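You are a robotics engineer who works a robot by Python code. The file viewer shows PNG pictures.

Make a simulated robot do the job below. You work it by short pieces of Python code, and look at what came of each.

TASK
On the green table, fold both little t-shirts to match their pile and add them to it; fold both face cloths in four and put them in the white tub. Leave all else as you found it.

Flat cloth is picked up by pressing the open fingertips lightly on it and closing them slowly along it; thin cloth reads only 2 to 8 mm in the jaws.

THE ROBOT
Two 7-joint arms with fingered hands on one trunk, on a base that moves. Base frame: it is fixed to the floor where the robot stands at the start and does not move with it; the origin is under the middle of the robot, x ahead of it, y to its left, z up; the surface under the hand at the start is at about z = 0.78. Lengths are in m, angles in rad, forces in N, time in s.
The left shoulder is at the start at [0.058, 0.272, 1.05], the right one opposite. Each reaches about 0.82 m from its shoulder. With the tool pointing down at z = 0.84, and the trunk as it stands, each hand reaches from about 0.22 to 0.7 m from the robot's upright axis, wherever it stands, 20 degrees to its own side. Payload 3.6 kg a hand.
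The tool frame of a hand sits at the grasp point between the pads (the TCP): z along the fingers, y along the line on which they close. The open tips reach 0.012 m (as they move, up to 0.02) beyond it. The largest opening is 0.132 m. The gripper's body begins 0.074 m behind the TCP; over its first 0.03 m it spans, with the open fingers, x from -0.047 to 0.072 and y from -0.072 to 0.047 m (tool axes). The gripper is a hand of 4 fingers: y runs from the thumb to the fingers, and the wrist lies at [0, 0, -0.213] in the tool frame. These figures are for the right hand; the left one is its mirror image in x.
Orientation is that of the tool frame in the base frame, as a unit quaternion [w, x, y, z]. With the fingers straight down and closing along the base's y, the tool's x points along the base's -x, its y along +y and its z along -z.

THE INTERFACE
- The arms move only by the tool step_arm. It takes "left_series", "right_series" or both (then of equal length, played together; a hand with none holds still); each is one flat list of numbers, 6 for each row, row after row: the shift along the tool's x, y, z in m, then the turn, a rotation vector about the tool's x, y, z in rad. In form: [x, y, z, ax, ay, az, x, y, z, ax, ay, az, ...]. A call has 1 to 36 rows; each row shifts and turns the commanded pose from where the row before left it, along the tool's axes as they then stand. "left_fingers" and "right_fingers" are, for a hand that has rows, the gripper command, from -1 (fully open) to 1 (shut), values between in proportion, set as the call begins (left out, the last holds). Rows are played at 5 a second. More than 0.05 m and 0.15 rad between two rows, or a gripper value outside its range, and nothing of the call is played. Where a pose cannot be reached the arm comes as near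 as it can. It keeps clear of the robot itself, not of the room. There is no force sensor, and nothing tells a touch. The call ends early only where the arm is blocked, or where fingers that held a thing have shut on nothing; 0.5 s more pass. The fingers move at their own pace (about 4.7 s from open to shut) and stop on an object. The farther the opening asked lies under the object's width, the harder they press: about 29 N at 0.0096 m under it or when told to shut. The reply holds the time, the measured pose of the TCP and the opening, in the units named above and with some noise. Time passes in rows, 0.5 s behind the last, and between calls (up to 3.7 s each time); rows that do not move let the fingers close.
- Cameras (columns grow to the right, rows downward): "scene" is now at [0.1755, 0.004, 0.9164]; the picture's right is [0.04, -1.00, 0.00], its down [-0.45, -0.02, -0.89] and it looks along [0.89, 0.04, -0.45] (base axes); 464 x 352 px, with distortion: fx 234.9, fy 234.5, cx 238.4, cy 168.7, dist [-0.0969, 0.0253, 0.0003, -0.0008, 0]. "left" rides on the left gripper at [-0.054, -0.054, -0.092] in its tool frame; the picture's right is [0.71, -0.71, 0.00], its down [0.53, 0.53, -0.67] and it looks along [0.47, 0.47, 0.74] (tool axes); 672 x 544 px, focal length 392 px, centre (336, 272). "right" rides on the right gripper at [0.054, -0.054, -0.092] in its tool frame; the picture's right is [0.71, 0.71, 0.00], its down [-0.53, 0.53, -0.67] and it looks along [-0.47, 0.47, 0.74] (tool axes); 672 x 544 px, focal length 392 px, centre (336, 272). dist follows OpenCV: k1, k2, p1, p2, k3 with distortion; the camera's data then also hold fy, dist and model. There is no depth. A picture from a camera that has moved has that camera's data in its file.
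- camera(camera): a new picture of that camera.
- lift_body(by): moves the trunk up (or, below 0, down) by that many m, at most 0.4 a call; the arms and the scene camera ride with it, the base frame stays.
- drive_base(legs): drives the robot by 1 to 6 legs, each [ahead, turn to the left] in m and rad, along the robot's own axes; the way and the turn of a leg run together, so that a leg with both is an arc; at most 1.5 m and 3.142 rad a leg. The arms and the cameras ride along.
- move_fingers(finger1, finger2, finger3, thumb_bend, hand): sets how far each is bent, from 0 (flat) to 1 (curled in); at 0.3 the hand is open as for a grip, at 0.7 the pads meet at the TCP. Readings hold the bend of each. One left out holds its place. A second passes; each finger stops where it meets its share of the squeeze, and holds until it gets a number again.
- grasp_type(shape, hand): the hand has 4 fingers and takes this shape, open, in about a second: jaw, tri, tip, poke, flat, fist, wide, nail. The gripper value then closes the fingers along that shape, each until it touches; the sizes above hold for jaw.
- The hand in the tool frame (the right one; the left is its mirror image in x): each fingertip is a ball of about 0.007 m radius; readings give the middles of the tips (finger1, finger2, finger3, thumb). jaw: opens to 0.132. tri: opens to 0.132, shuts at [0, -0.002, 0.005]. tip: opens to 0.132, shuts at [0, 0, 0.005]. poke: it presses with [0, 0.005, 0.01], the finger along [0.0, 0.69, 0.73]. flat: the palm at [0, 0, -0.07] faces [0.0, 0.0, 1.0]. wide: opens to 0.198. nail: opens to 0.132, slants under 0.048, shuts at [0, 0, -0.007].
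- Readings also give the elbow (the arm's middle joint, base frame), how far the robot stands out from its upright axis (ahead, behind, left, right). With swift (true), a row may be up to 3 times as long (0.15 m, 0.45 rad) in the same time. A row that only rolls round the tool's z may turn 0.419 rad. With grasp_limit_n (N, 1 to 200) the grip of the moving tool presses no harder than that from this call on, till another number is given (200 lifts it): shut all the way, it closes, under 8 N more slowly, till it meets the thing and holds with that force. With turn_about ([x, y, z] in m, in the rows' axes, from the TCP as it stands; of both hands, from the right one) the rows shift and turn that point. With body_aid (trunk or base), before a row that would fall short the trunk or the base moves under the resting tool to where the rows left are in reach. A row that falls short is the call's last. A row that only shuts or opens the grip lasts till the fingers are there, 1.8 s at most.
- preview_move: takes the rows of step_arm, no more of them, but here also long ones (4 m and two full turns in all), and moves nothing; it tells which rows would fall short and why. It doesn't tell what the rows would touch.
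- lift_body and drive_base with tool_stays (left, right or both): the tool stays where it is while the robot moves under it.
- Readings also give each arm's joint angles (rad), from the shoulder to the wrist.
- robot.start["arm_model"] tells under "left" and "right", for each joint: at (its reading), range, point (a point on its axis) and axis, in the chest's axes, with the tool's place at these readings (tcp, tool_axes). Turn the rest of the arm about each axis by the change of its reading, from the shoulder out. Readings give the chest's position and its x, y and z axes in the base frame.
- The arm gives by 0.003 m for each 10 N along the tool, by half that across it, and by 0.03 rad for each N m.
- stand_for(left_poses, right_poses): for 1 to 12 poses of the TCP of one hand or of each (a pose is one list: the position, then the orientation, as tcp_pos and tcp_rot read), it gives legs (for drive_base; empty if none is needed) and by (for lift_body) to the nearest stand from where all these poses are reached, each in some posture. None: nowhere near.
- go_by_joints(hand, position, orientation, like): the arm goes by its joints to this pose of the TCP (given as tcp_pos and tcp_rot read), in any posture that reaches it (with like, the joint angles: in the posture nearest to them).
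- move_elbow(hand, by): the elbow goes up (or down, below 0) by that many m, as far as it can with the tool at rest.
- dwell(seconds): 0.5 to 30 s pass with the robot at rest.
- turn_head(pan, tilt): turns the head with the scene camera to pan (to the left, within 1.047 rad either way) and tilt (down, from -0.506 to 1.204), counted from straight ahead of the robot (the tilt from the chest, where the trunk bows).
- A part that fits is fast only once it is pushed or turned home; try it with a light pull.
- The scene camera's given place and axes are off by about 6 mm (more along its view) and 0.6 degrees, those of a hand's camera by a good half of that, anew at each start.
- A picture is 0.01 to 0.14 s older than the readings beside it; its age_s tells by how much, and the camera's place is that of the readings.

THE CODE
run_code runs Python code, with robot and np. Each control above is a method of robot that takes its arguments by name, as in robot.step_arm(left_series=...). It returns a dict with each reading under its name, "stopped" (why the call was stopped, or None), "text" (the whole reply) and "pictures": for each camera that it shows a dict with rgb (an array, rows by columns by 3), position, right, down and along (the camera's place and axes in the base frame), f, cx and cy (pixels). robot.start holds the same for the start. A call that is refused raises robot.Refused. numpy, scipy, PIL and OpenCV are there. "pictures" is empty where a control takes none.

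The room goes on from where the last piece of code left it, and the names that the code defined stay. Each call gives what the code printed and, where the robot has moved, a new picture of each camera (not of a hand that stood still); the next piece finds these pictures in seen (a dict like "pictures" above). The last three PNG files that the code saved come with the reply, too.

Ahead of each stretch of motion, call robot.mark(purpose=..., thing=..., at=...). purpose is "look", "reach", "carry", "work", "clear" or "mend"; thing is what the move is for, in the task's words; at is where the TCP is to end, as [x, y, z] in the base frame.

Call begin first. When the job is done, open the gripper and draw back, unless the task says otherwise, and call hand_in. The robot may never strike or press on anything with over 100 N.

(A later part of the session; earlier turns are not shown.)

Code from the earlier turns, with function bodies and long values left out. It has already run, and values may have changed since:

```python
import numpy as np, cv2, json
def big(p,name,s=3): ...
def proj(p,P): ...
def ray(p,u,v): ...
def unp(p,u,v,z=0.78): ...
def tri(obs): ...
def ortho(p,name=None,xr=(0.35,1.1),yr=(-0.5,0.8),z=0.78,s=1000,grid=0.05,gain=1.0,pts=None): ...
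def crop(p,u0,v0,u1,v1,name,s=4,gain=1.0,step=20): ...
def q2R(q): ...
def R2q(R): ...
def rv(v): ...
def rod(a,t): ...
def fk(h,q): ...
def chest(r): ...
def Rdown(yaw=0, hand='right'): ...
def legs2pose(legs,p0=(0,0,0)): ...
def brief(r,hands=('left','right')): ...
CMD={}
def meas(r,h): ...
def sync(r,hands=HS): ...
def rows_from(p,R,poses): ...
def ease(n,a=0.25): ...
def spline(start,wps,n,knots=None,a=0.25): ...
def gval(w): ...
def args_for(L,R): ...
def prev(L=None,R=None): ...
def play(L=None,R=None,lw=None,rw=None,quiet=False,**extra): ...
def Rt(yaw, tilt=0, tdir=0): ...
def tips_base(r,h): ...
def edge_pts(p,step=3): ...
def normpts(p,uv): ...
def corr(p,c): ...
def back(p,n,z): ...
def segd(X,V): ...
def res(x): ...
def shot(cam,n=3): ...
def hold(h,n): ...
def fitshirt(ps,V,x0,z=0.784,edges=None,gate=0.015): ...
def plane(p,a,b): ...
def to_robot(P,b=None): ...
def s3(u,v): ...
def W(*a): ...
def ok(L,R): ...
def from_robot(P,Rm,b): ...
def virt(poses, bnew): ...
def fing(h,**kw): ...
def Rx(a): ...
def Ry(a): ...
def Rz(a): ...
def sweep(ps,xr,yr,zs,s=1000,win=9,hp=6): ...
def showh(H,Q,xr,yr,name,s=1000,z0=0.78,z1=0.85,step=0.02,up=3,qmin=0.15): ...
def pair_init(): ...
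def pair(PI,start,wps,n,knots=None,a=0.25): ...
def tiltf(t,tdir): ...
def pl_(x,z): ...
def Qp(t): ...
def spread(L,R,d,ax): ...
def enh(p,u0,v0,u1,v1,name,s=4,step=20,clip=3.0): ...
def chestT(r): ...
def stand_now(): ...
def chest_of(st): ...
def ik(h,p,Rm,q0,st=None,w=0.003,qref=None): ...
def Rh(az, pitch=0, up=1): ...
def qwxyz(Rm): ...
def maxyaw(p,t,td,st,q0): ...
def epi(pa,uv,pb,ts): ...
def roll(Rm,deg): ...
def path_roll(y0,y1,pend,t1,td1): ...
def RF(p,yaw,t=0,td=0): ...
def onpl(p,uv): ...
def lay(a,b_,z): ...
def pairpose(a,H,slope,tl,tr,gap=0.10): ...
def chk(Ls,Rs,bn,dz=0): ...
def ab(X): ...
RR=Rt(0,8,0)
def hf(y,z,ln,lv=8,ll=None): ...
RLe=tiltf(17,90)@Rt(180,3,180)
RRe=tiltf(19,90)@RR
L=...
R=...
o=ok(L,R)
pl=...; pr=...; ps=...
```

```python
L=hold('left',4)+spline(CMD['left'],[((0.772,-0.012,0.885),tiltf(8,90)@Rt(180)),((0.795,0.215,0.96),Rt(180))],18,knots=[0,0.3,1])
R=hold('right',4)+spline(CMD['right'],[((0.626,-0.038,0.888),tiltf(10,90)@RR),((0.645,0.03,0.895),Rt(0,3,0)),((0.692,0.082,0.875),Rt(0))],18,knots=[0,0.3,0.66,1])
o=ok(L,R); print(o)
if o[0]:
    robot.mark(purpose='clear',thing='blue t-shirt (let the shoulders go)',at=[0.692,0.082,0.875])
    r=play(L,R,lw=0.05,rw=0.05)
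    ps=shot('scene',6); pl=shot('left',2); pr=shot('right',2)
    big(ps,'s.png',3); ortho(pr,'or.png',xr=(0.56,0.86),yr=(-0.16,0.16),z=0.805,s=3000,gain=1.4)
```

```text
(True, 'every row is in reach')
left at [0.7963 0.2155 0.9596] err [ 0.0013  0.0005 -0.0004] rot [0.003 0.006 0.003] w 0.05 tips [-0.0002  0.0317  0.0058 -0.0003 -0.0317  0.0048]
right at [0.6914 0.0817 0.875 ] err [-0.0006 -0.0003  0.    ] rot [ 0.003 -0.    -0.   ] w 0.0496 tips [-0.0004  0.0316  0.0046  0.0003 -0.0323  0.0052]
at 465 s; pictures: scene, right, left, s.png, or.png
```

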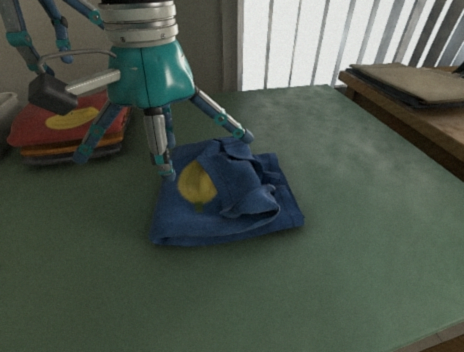

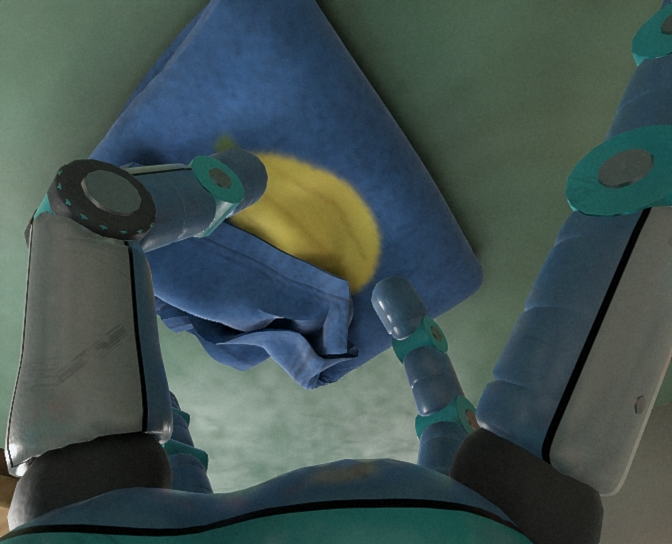

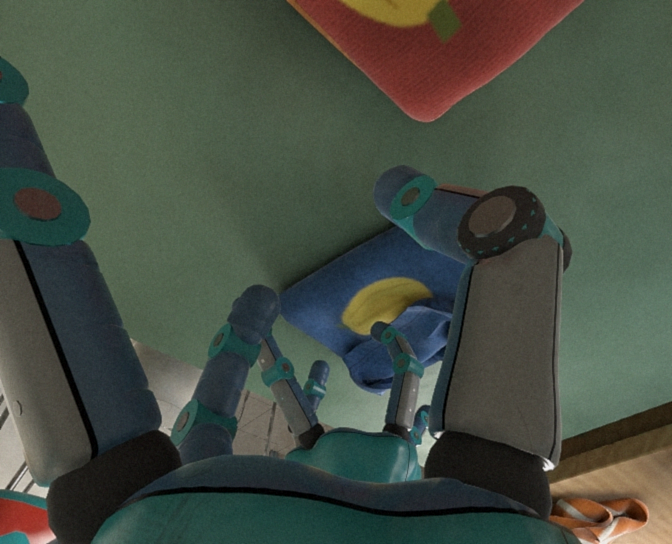

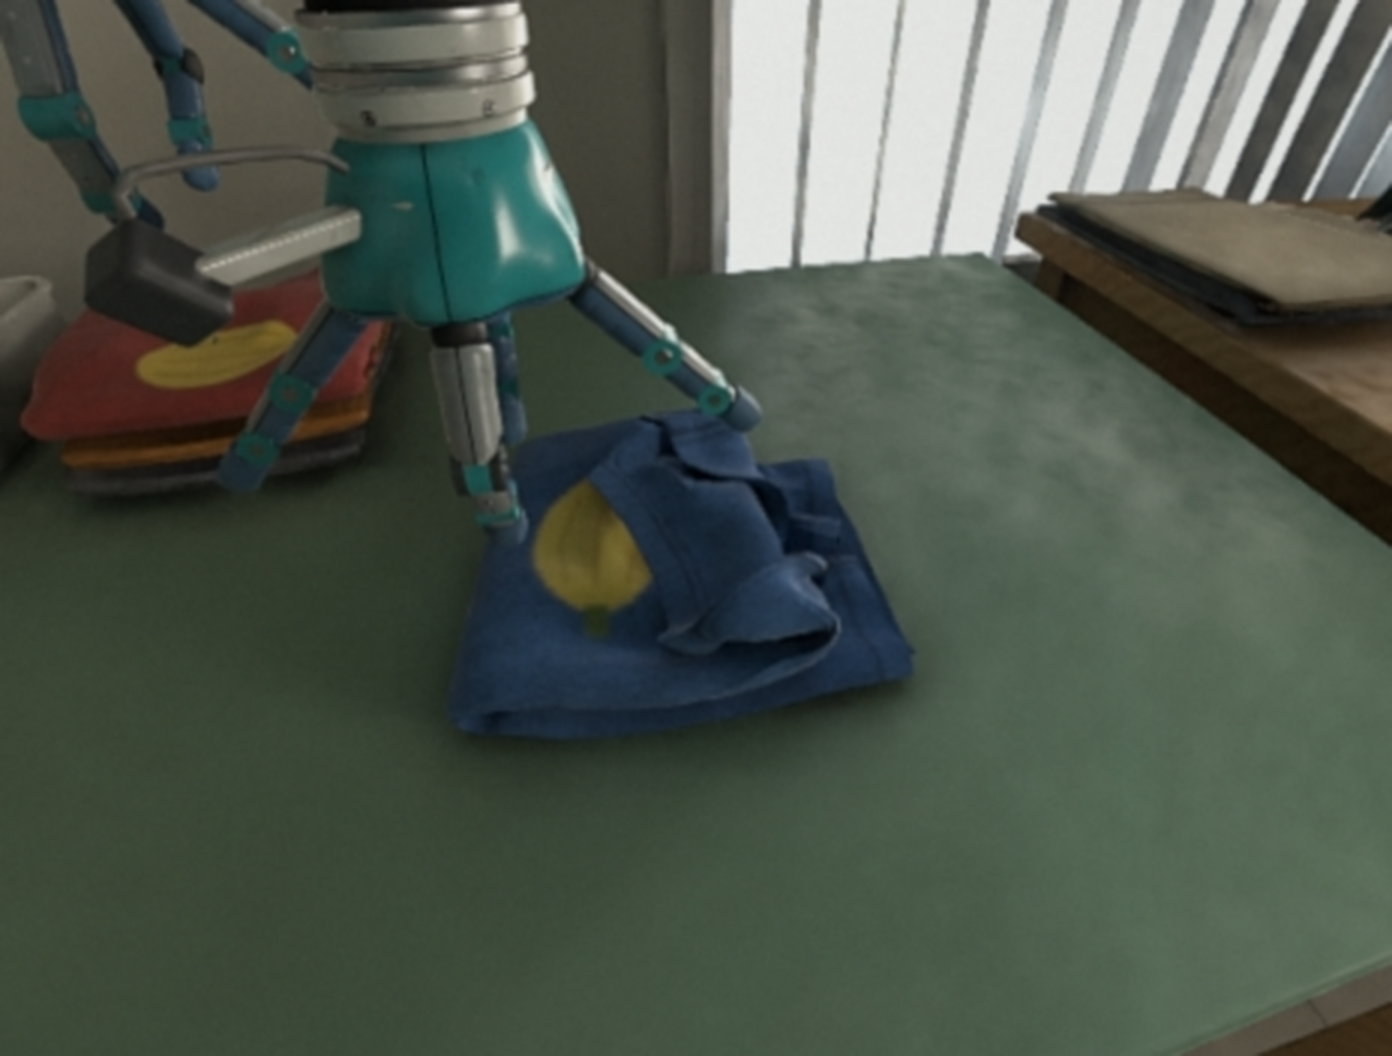

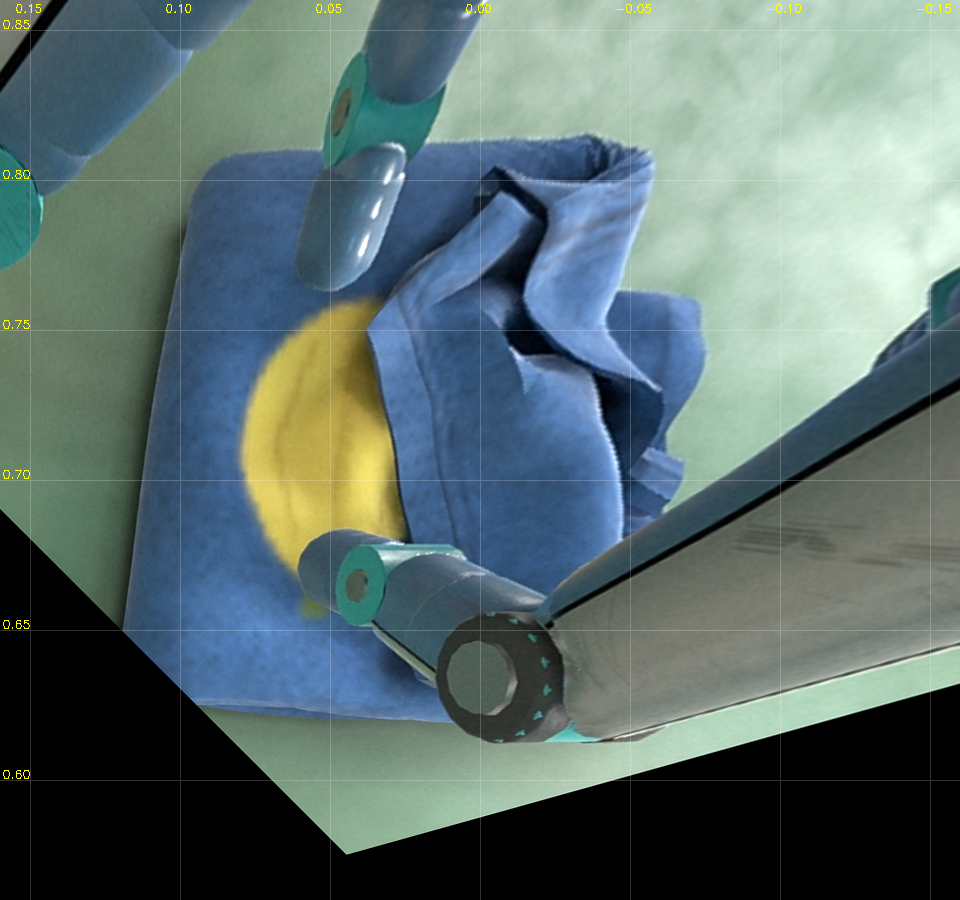

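```python
import inspect
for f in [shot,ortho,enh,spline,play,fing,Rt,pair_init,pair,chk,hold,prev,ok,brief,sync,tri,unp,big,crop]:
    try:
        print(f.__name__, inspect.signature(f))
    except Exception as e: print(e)
ps=shot('scene','s0'); pr=shot('right','r0'); pl=shot('left','l0')
print(CMD)
```

```text
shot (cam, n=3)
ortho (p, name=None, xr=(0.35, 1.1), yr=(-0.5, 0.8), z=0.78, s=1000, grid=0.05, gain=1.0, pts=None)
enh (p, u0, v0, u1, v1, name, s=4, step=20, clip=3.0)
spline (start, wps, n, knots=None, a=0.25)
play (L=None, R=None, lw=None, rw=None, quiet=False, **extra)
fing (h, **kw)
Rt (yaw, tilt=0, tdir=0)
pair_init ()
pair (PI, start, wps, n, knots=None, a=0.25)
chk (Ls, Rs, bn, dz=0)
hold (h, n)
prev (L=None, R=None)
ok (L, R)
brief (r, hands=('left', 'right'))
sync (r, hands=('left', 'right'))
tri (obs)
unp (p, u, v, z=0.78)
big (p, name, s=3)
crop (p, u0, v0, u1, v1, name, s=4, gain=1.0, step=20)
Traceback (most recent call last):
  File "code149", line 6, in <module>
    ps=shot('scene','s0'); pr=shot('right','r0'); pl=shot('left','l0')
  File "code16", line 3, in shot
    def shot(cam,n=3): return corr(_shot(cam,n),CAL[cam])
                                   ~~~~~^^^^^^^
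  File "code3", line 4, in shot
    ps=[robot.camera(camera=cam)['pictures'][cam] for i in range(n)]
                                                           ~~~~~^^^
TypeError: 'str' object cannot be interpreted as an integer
at 465 s; pictures: none, as the robot has not moved
```

```python
ps=shot('scene'); pr=shot('right'); pl=shot('left')
print(CMD)
big(ps,'a.png',2); big(pr,'b.png',1); big(pl,'c.png',1)
```

```text
{'left': (array([0.795, 0.215, 0.96 ]), array([[-0., -1., -0.],
       [-1.,  0., -0.],
       [ 0.,  0., -1.]])), 'right': (array([0.692, 0.082, 0.875]), array([[ 0.,  1., -0.],
       [ 1.,  0.,  0.],
       [ 0., -0., -1.]]))}
at 465 s; pictures: a.png, b.png, c.png
```

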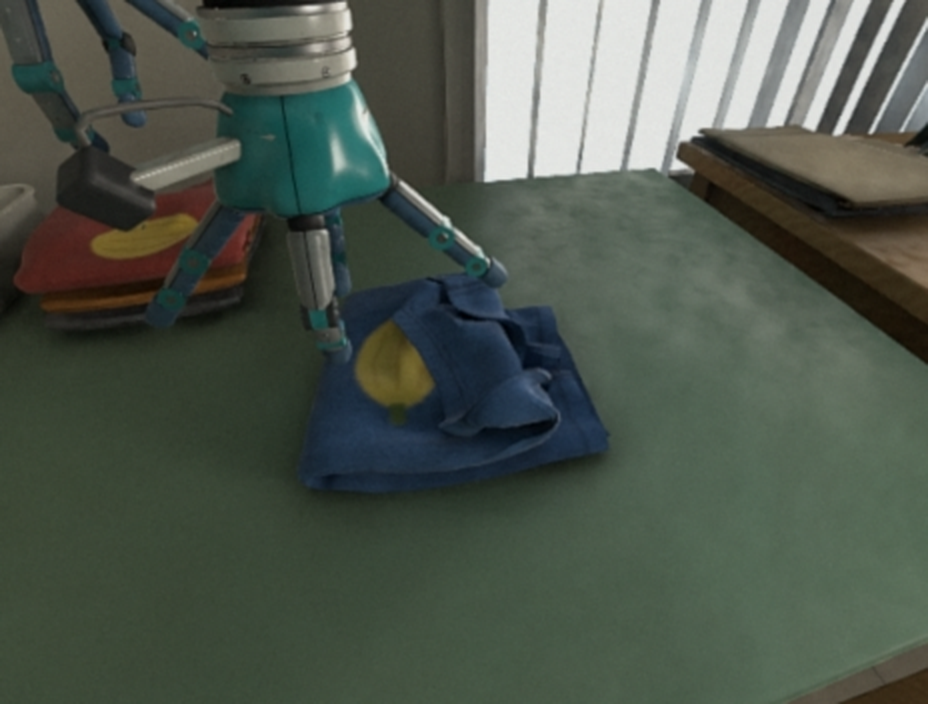

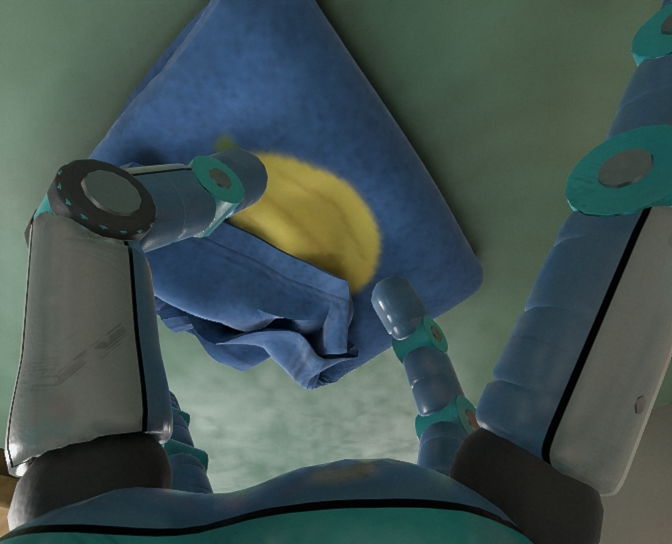

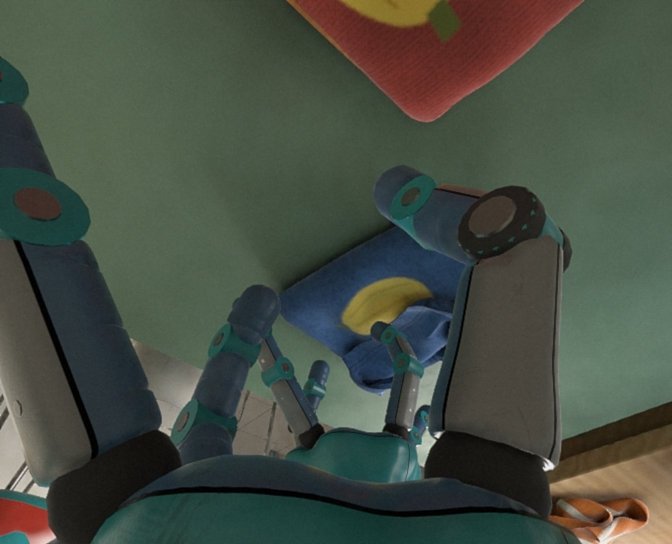

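```python
robot.mark(purpose='work',thing='blue t-shirt',at=[0.69,-0.035,0.824])
R1=Rt(-3,7,-90)
P=spline(CMD['right'],[((0.697,0.075,0.832),R1),((0.697,0.055,0.8235),R1),((0.694,0.02,0.823),R1),((0.69,-0.035,0.824),R1)],14)
print(ok(None,P))
r=play(None,P)
ps=shot('scene'); pr=shot('right'); big(ps,'a.png',2)
```

```text
(True, 'every row is in reach')
right at [ 0.6901 -0.0357  0.8239] err [ 0.0001 -0.0007 -0.0001] rot [-0.001 -0.001  0.003] w 0.0496 tips [-0.0004  0.0316  0.0046  0.0003 -0.0323  0.0052]
at 468 s; pictures: scene, right, a.png
```

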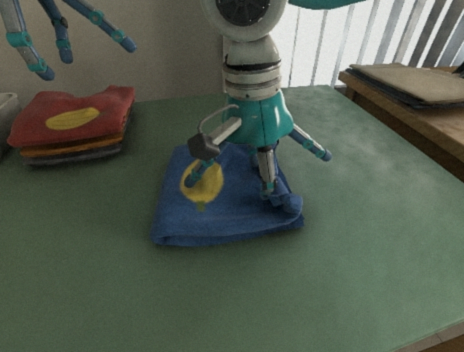

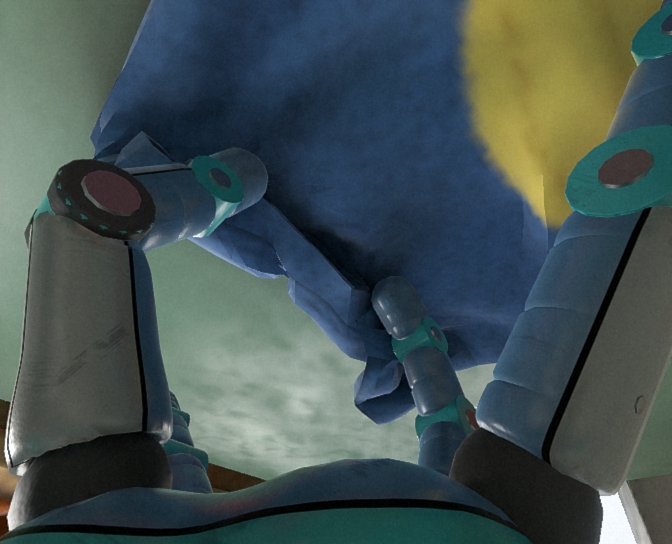

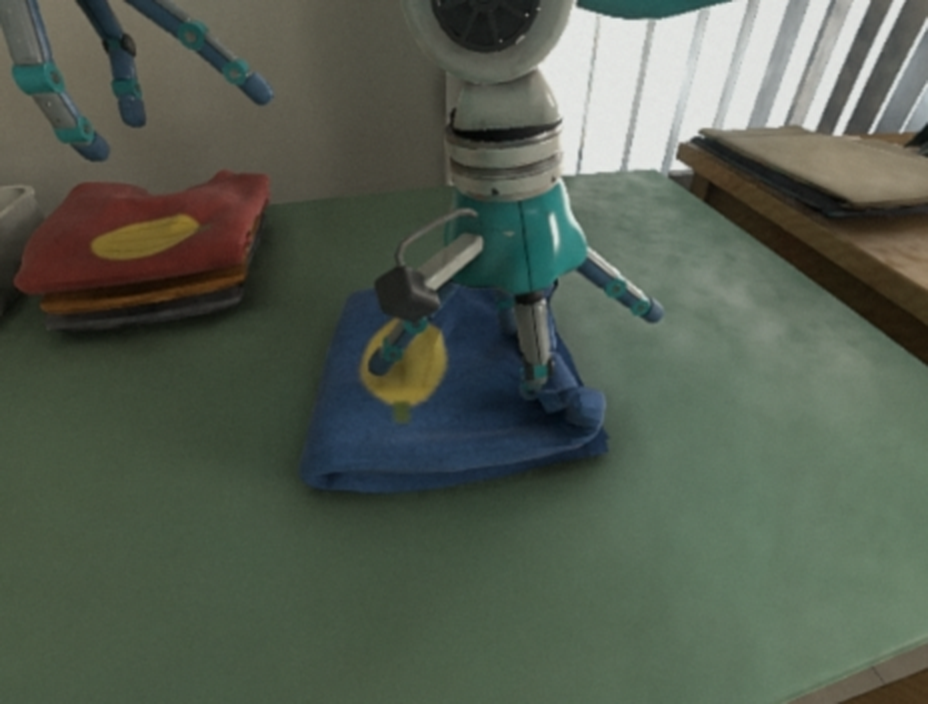

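```python
robot.mark(purpose='work',thing='blue t-shirt',at=[0.68,-0.135,0.82])
R2=Rt(-5,4,-90)
P=spline(CMD['right'],[((0.686,-0.075,0.821),R1),((0.683,-0.11,0.816),R2),((0.68,-0.135,0.815),R2)],10)
print(ok(None,P))
r=play(None,P)
ps=shot('scene'); pr=shot('right'); big(ps,'a.png',2)
```

```text
(True, 'every row is in reach')
right at [ 0.6801 -0.1351  0.8152] err [ 0.0001 -0.0001  0.0002] rot [-0.004  0.003  0.008] w 0.0496 tips [-0.0004  0.0316  0.0046  0.0003 -0.0323  0.0052]
at 470 s; pictures: scene, right, a.png
```

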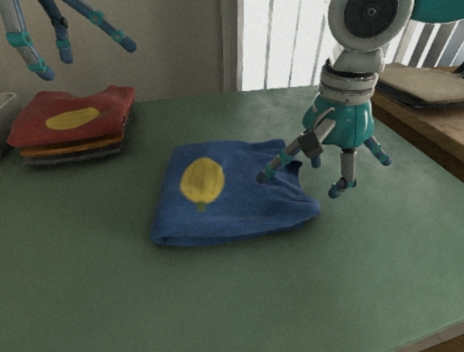

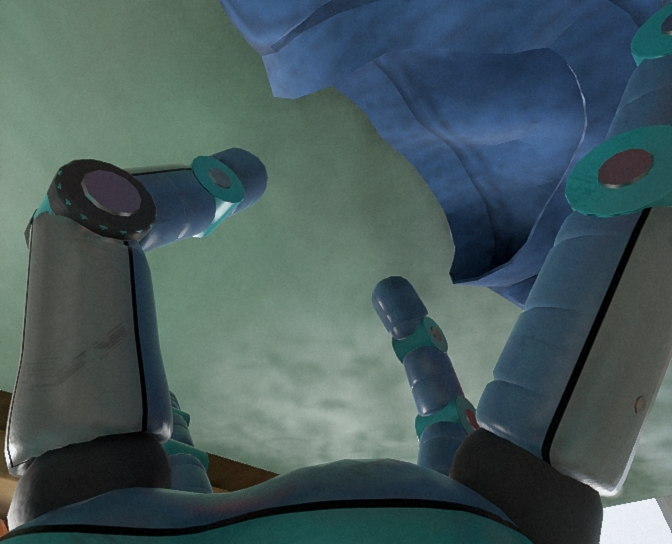

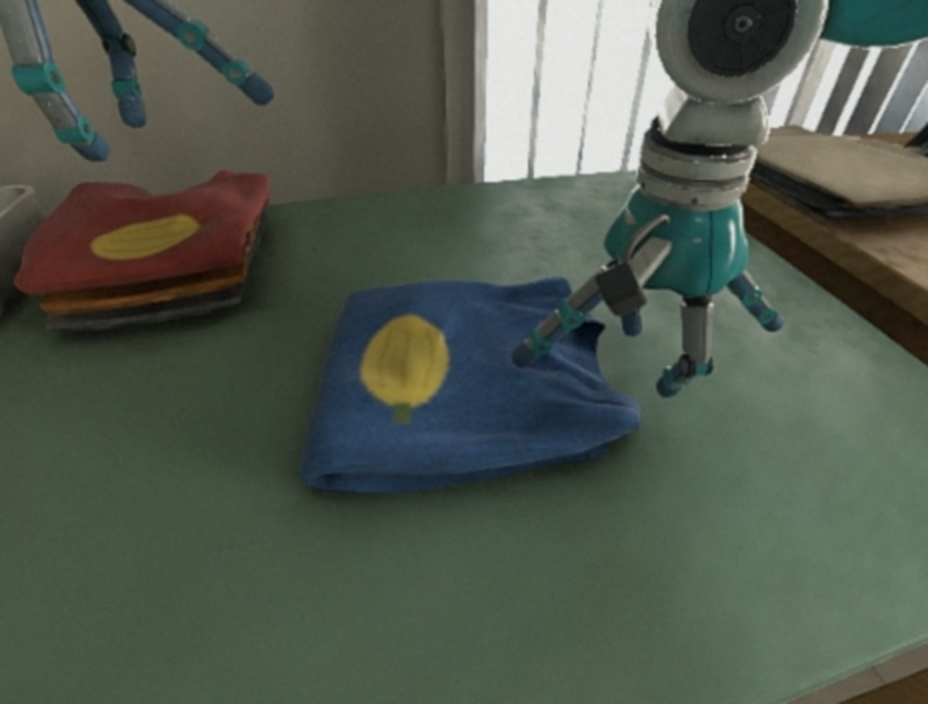

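```python
pl=shot('left')
ortho(ps,'a.png',xr=(0.55,0.9),yr=(-0.2,0.2),z=0.803,s=2400,grid=0.02,gain=1.5)
ortho(pl,'b.png',xr=(0.55,0.9),yr=(-0.2,0.2),z=0.803,s=2400,grid=0.02,gain=1.3)
enh(ps,140,125,340,260,'c.png',s=5)
print(ps['position'])
```

```text
[0.4549 0.0492 1.0421]
at 470 s; pictures: a.png, b.png, c.png
```

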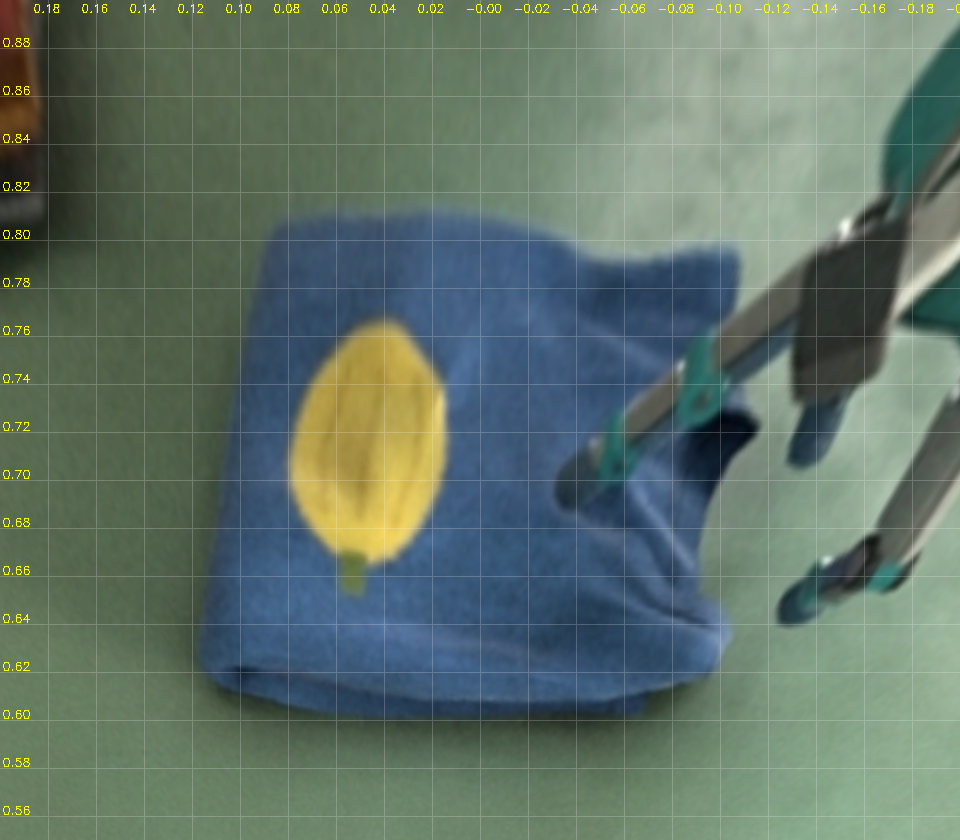

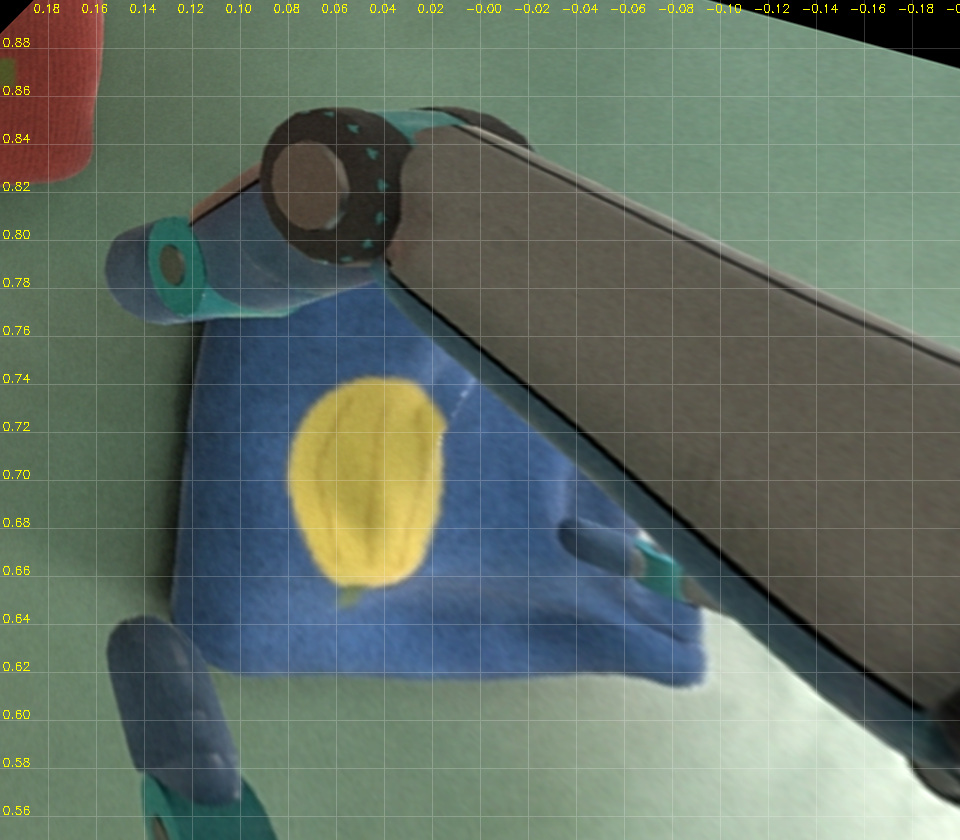

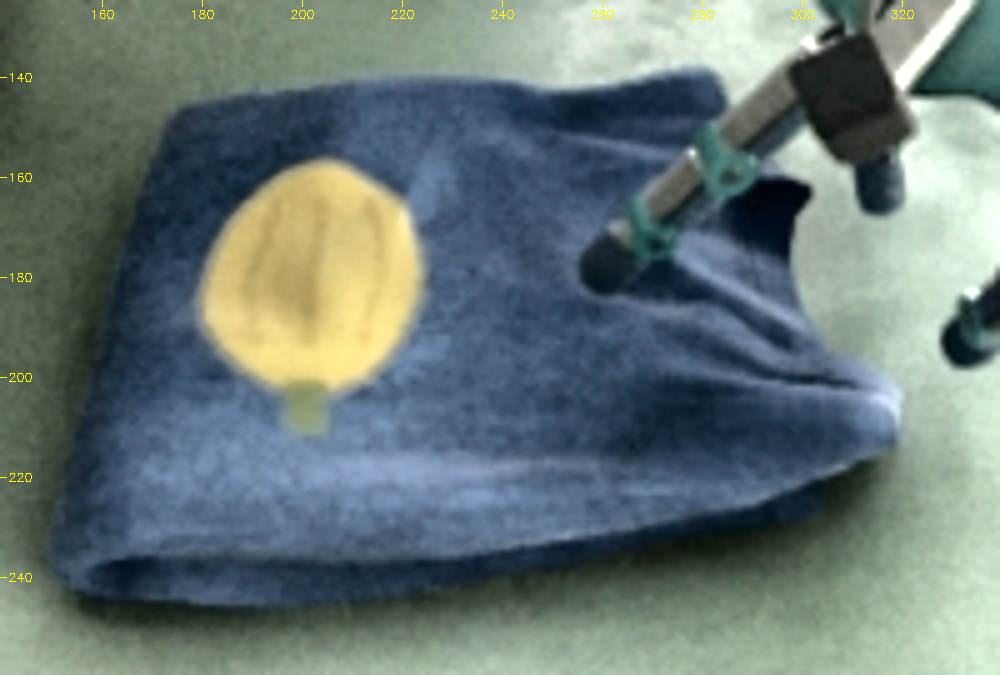

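```python
import linecache
robot.mark(purpose='reach',thing='blue t-shirt, folded packet',at=[0.772,0.05,0.80])
RL=Rt(175.5,13,175.5); RR=Rt(-4.5,13,-4.5)
L=spline(CMD['left'],[([0.80,0.13,0.92],Rt(178,7,178)),([0.784,0.05,0.875],RL)],16,a=0.2)
R=spline(CMD['right'],[([0.66,-0.115,0.86],Rt(-5,4,-40)),([0.632,-0.03,0.89],Rt(-4.5,10,-4.5)),([0.622,0.06,0.88],RR)],16,knots=[0,0.25,0.6,1],a=0.2)
g=ok(L,R); print(g)
gL=np.array([0.772,0.05,0.794]); gR=np.array([0.630,0.062,0.798])
print(ok(L+spline(L[-1],[(gL,RL)],4),R+spline(R[-1],[(gR,RR)],4)))
if g[0]:
    r=play(L,R); brief(r)
    PB={c:shot(c,4) for c in('scene','right','left')}
    xr,yr=(0.56,0.86),(-0.15,0.17)
    ortho(PB['left'],'a.png',xr,yr,z=0.80,s=2800,gain=1.5,grid=0.02); ortho(PB['right'],'b.png',xr,yr,z=0.80,s=2800,gain=1.5,grid=0.02)
```

```text
(True, 'every row is in reach')
(True, 'every row is in reach')
left at [0.785  0.0495 0.8742] err [ 0.001  -0.0005 -0.0008] rot [-0.003  0.     0.002] w 0.05 tips [-0.0002  0.0317  0.0058 -0.0003 -0.0317  0.0048]
right at [0.6219 0.0593 0.8801] err [-0.0001 -0.0007  0.0001] rot [-0.001 -0.002  0.   ] w 0.0496 tips [-0.0004  0.0316  0.0046  0.0003 -0.0323  0.0052]
t 473.6 stopped None base [0.2933, 0.0871, -0.255] chest [0.3003, 0.0852, 1.1581] out [0.59, 0.25, 0.39, 0.35]
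  left [0.785, 0.0495, 0.8742] [-0.078, -0.675, 0.729, 0.082] w 0.05 bend [0.04, 0.55, 0.06, 0.55] q [1.415, 0.487, -1.384, 1.216, -1.421, 1.485, 1.152] elb [0.7159, 0.3069, 1.135]
  right [0.6219, 0.0593, 0.8801] [0.084, 0.729, 0.674, 0.077] w 0.0496 bend [0.05, 0.55, 0.04, 0.55] q [1.573, 0.215, -1.518, 1.854, 1.225, -1.405, 1.824] elb [0.5798, -0.218, 1.1559]
at 474 s; pictures: scene, right, left, a.png, b.png
```

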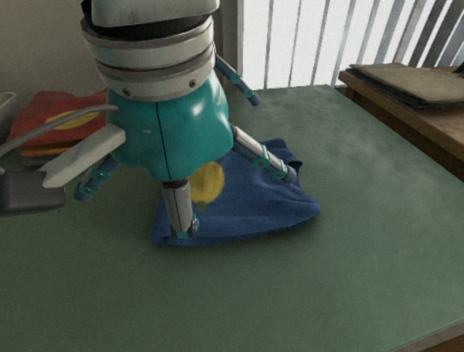

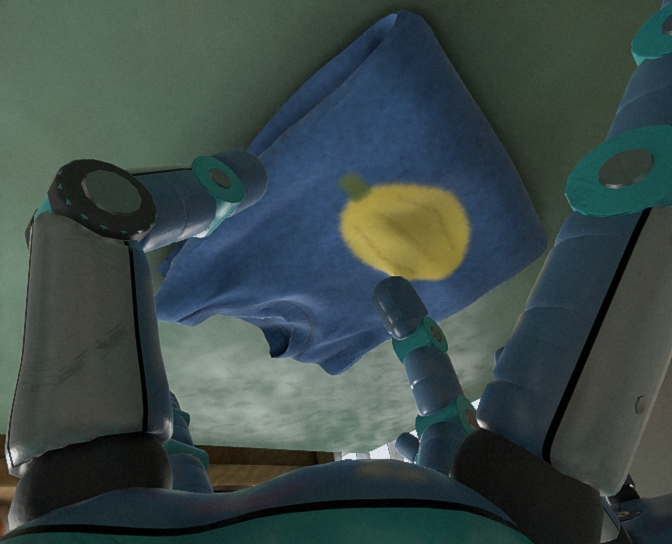

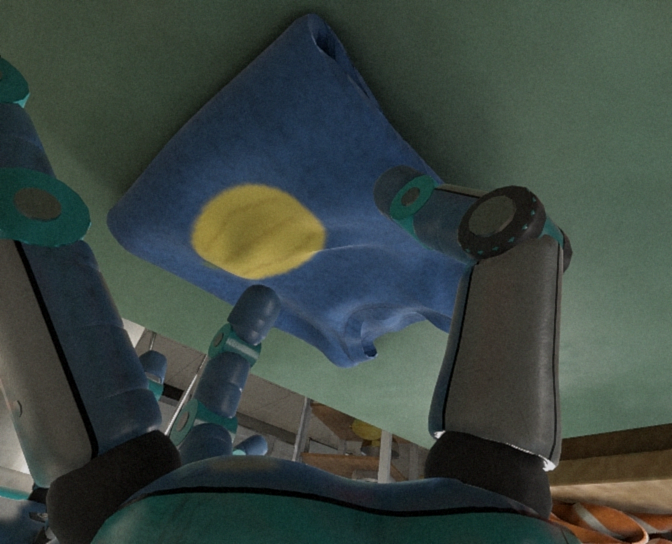

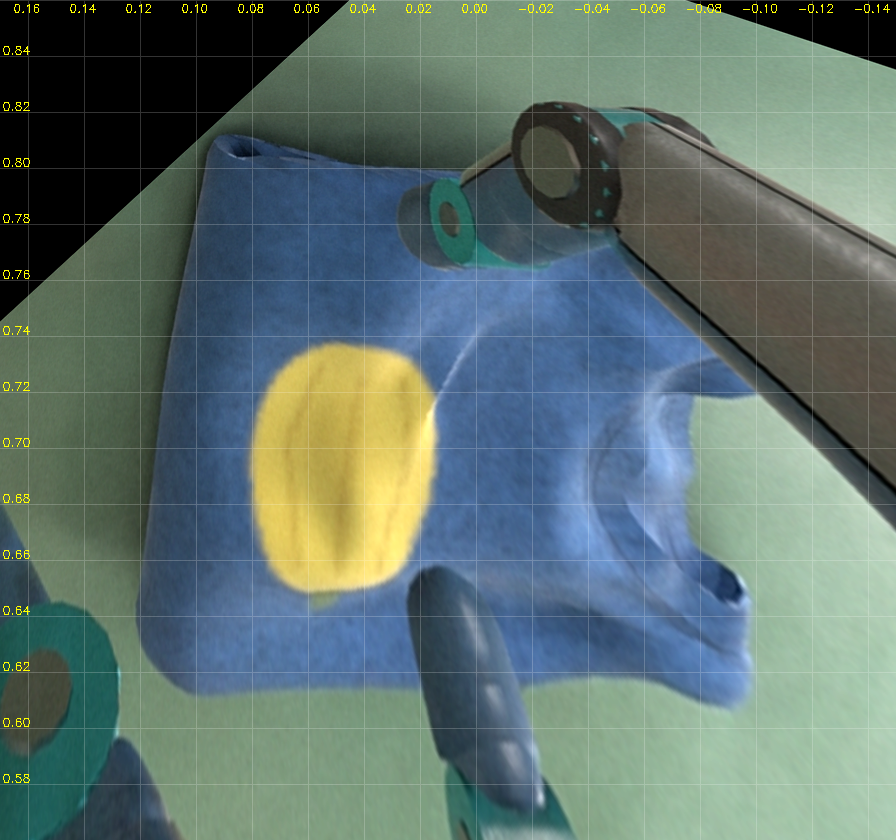

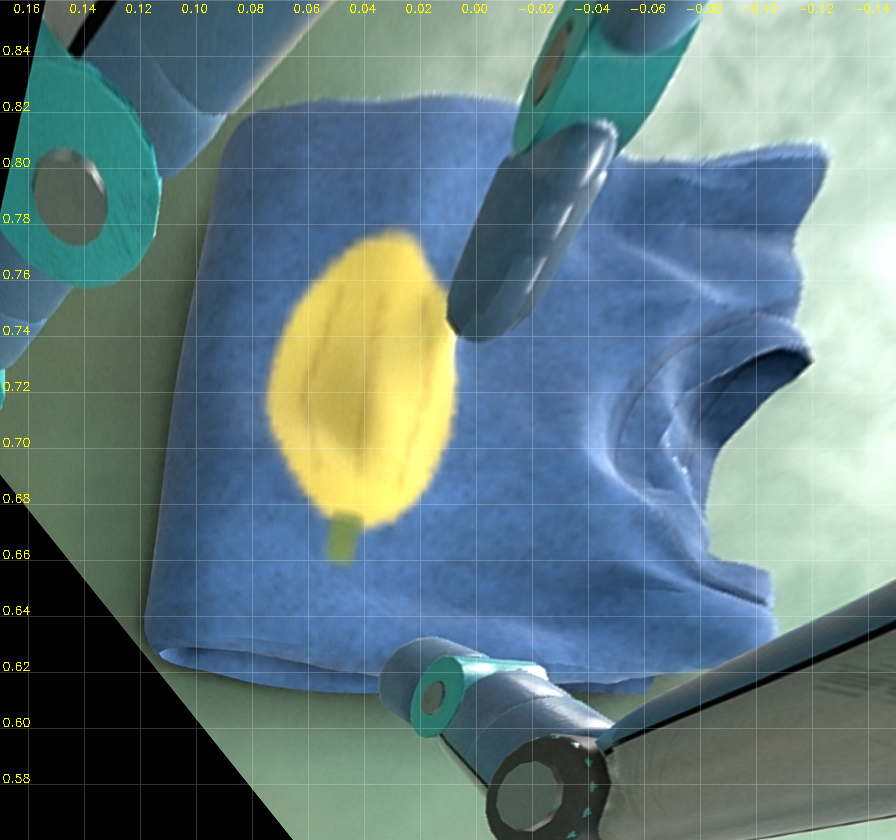

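```python
H,Q=sweep([PB['left'],PB['right']],xr,yr,np.arange(0.778,0.85,0.002),win=6)
showh(H,Q,xr,yr,'h.png')
print(PB['left']['position'],PB['right']['position'])
gL=np.array([0.778,0.046,0.7935]); gR=np.array([0.638,0.054,0.798])
RL=Rt(177,13,177); RR=Rt(-3,13,-3)
L=spline(CMD['left'],[(gL+[0.005,0,0.03],RL),(gL,RL)],9,a=0.35)
R=spline(CMD['right'],[(gR+[-0.006,0,0.03],RR),(gR,RR)],9,a=0.35)
g=ok(L,R); print(g)
if g[0]:
    r=play(L,R); print(r['left_bend'],r['right_bend'])
    pl=shot('left'); pr=shot('right')
    crop(pl,130,100,480,380,'a.png',s=3,gain=2.0); crop(pr,190,100,540,380,'b.png',s=3,gain=1.6)
```

```text
[0.8701 0.0987 0.9527] [0.5575 0.1199 0.9555]
(True, 'every row is in reach')
left at [0.7809 0.0455 0.7971] err [ 0.0029 -0.0005  0.0036] rot [-0.002 -0.007  0.003] w 0.0503 tips [-0.0002  0.0317  0.0058 -0.0002 -0.0318  0.0049]
right at [0.6366 0.0535 0.8009] err [-0.0014 -0.0005  0.0029] rot [-0.005  0.006  0.002] w 0.0496 tips [-0.0004  0.0316  0.0046 -0.0005 -0.0297  0.0053]
[0.04, 0.55, 0.06, 0.55] [0.05, 0.55, 0.04, 0.55]
at 477 s; pictures: scene, right, left, h.png, a.png, b.png
```

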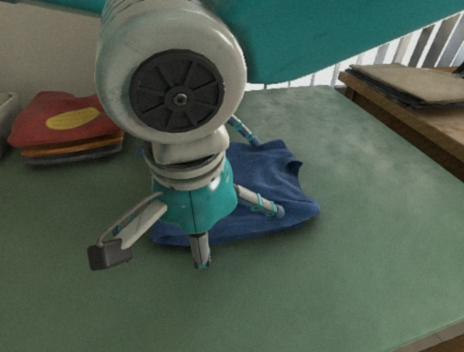

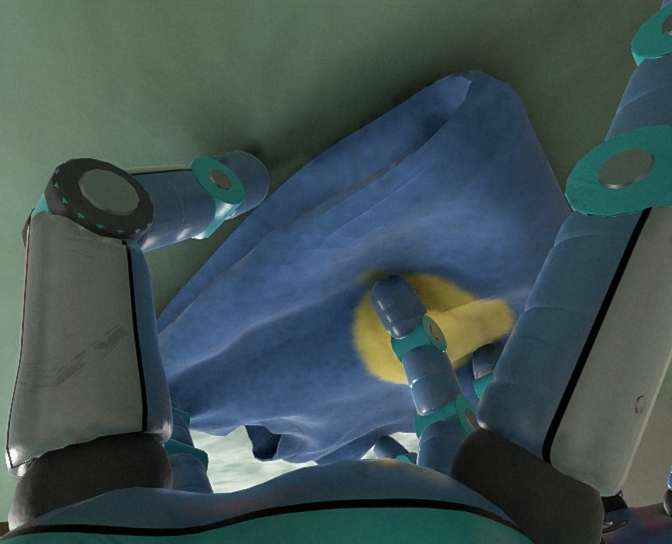

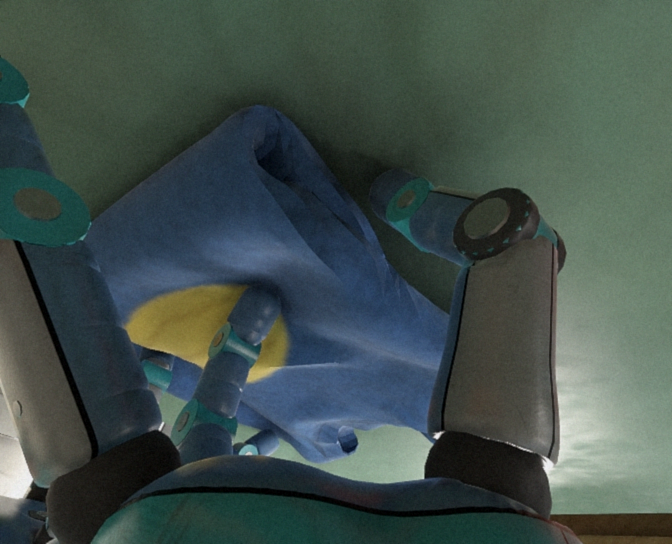

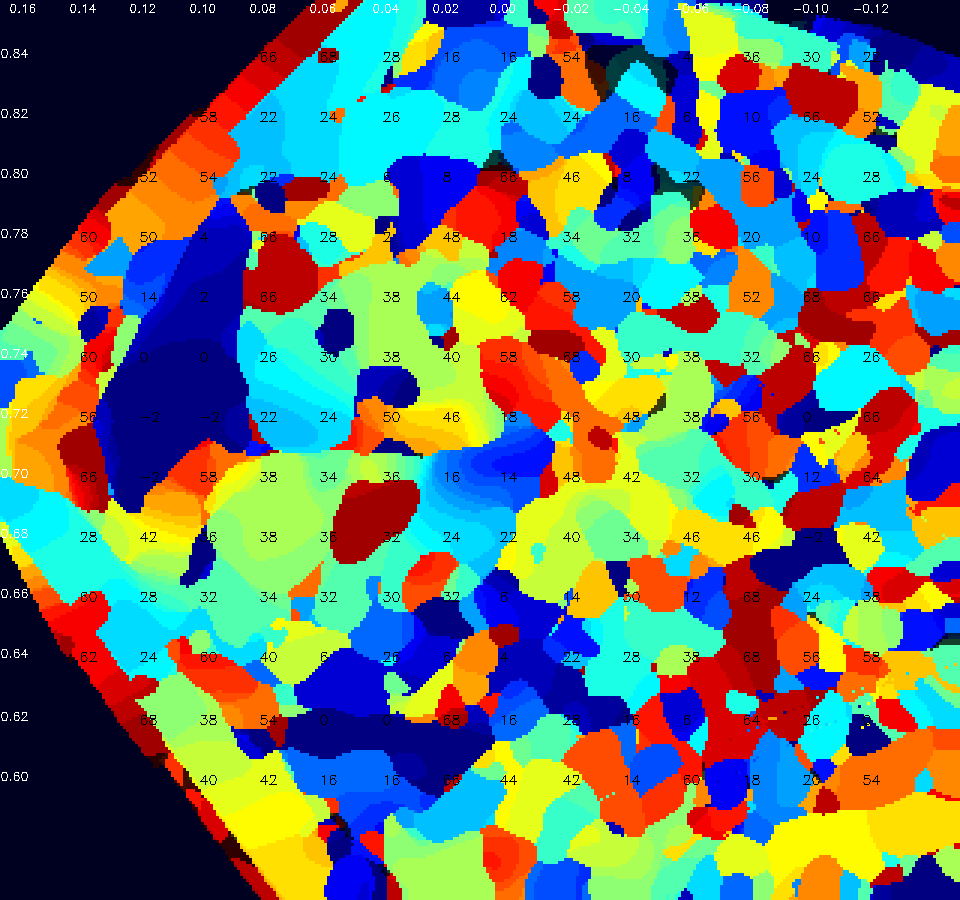

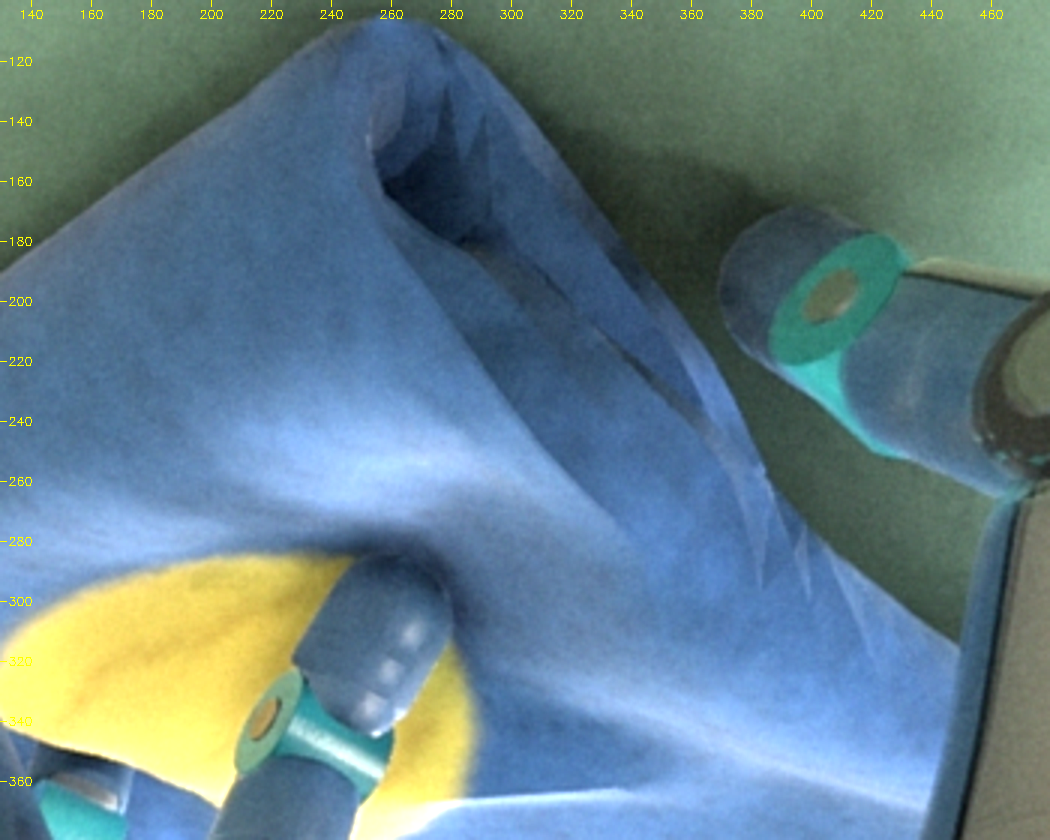

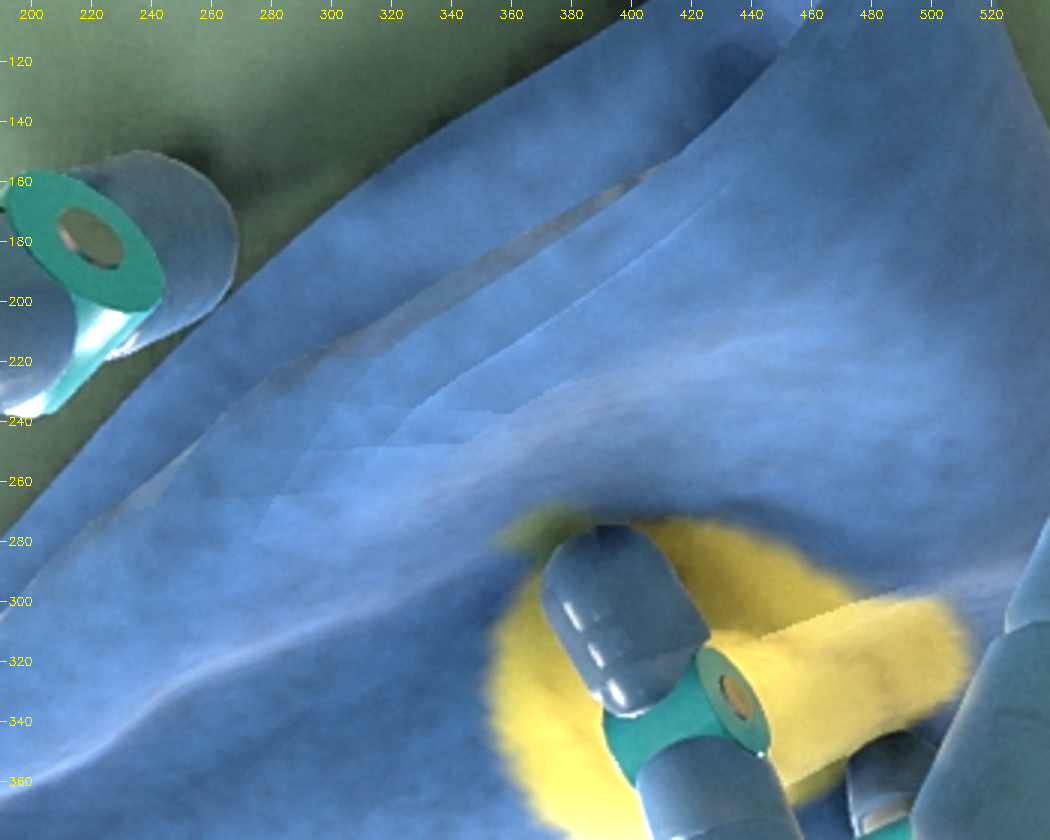

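```python
L=spline(CMD['left'],[(CMD['left'][0]+[-0.008,0.0,0],RL)],3)
r=play(L,None)
r=fing('left',finger1=0.0,finger2=0.74,finger3=0.0,thumb_bend=0.78)
r=fing('right',finger1=0.0,finger2=0.74,finger3=0.0,thumb_bend=0.78)
```

```text
left at [0.7752 0.0453 0.7989] err [ 0.0052 -0.0007  0.0054] rot [-0.002 -0.019  0.006] w 0.051 tips [-0.0002  0.0317  0.0058 -0.0003 -0.0351  0.0061]
left w 0.0864 bend [0.0, 0.68, 0.01, 0.69] tips [[-0.0991, 0.0002, -0.0113], [0.0008, 0.0113, 0.0046], [0.0978, -0.0002, -0.0103], [-0.0002, -0.0097, 0.007]] at [0.771, 0.0452, 0.795] None
right w 0.0853 bend [0.0, 0.68, 0.0, 0.68] tips [[0.0971, 0.0003, -0.0104], [-0.0004, 0.0118, 0.0051], [-0.0987, 0.0, -0.0122], [-0.001, -0.0112, 0.0058]] at [0.6388, 0.0528, 0.7997] None
at 481 s; pictures: scene, right, left
```

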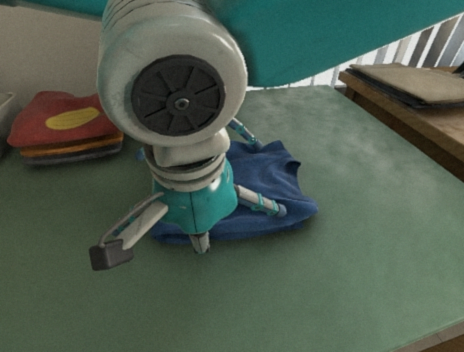

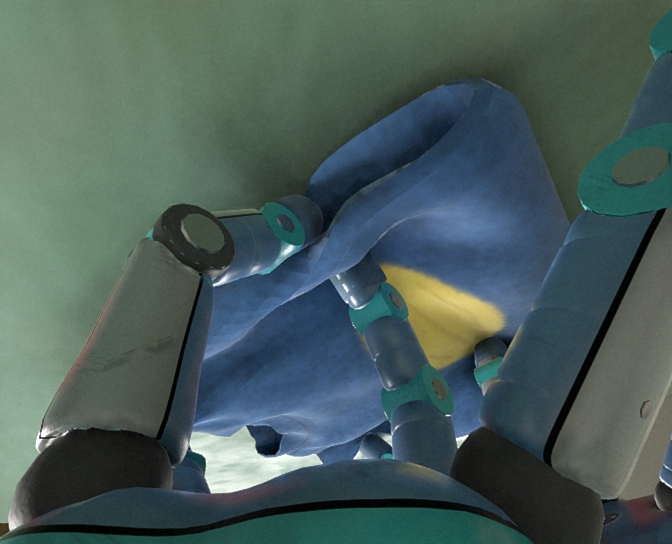

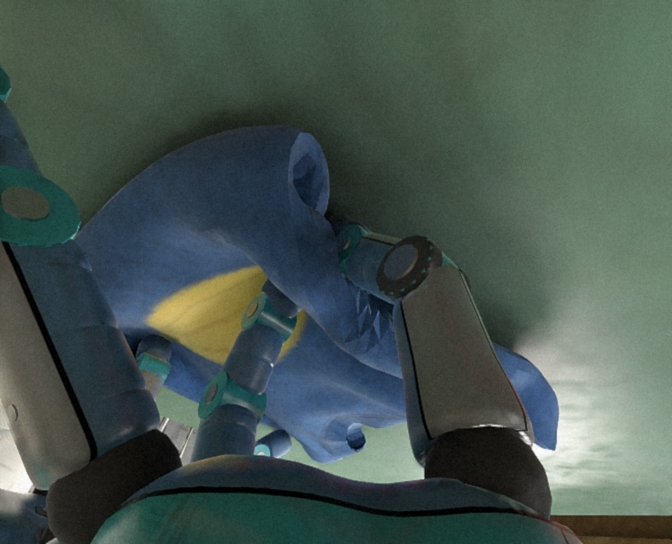

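```python
robot.mark(purpose="carry", thing="blue t-shirt, to the pile", at=[0.87,0.34,0.87])
L=spline(CMD['left'],[([0.772,0.042,0.865],RL)],7)
R=spline(CMD['right'],[([0.637,0.050,0.868],RR)],7)
r=play(L,R); print(r['left_bend'],r['right_bend']); big(shot('scene'),'a.png',2)
```

```text
left at [0.7727 0.0417 0.8645] err [ 0.0007 -0.0003 -0.0005] rot [0.    0.006 0.001] w 0.0864 tips [-0.0007  0.0108  0.0062 -0.0007 -0.0058  0.0061]
right at [0.6365 0.0496 0.8672] err [-0.0005 -0.0004 -0.0008] rot [-0.004  0.002 -0.001] w 0.0853 tips [ 0.0001  0.0058  0.0043  0.0005 -0.0103  0.0069]
[0.0, 0.67, 0.01, 0.7] [0.0, 0.71, 0.0, 0.68]
at 484 s; pictures: scene, right, left, a.png
```

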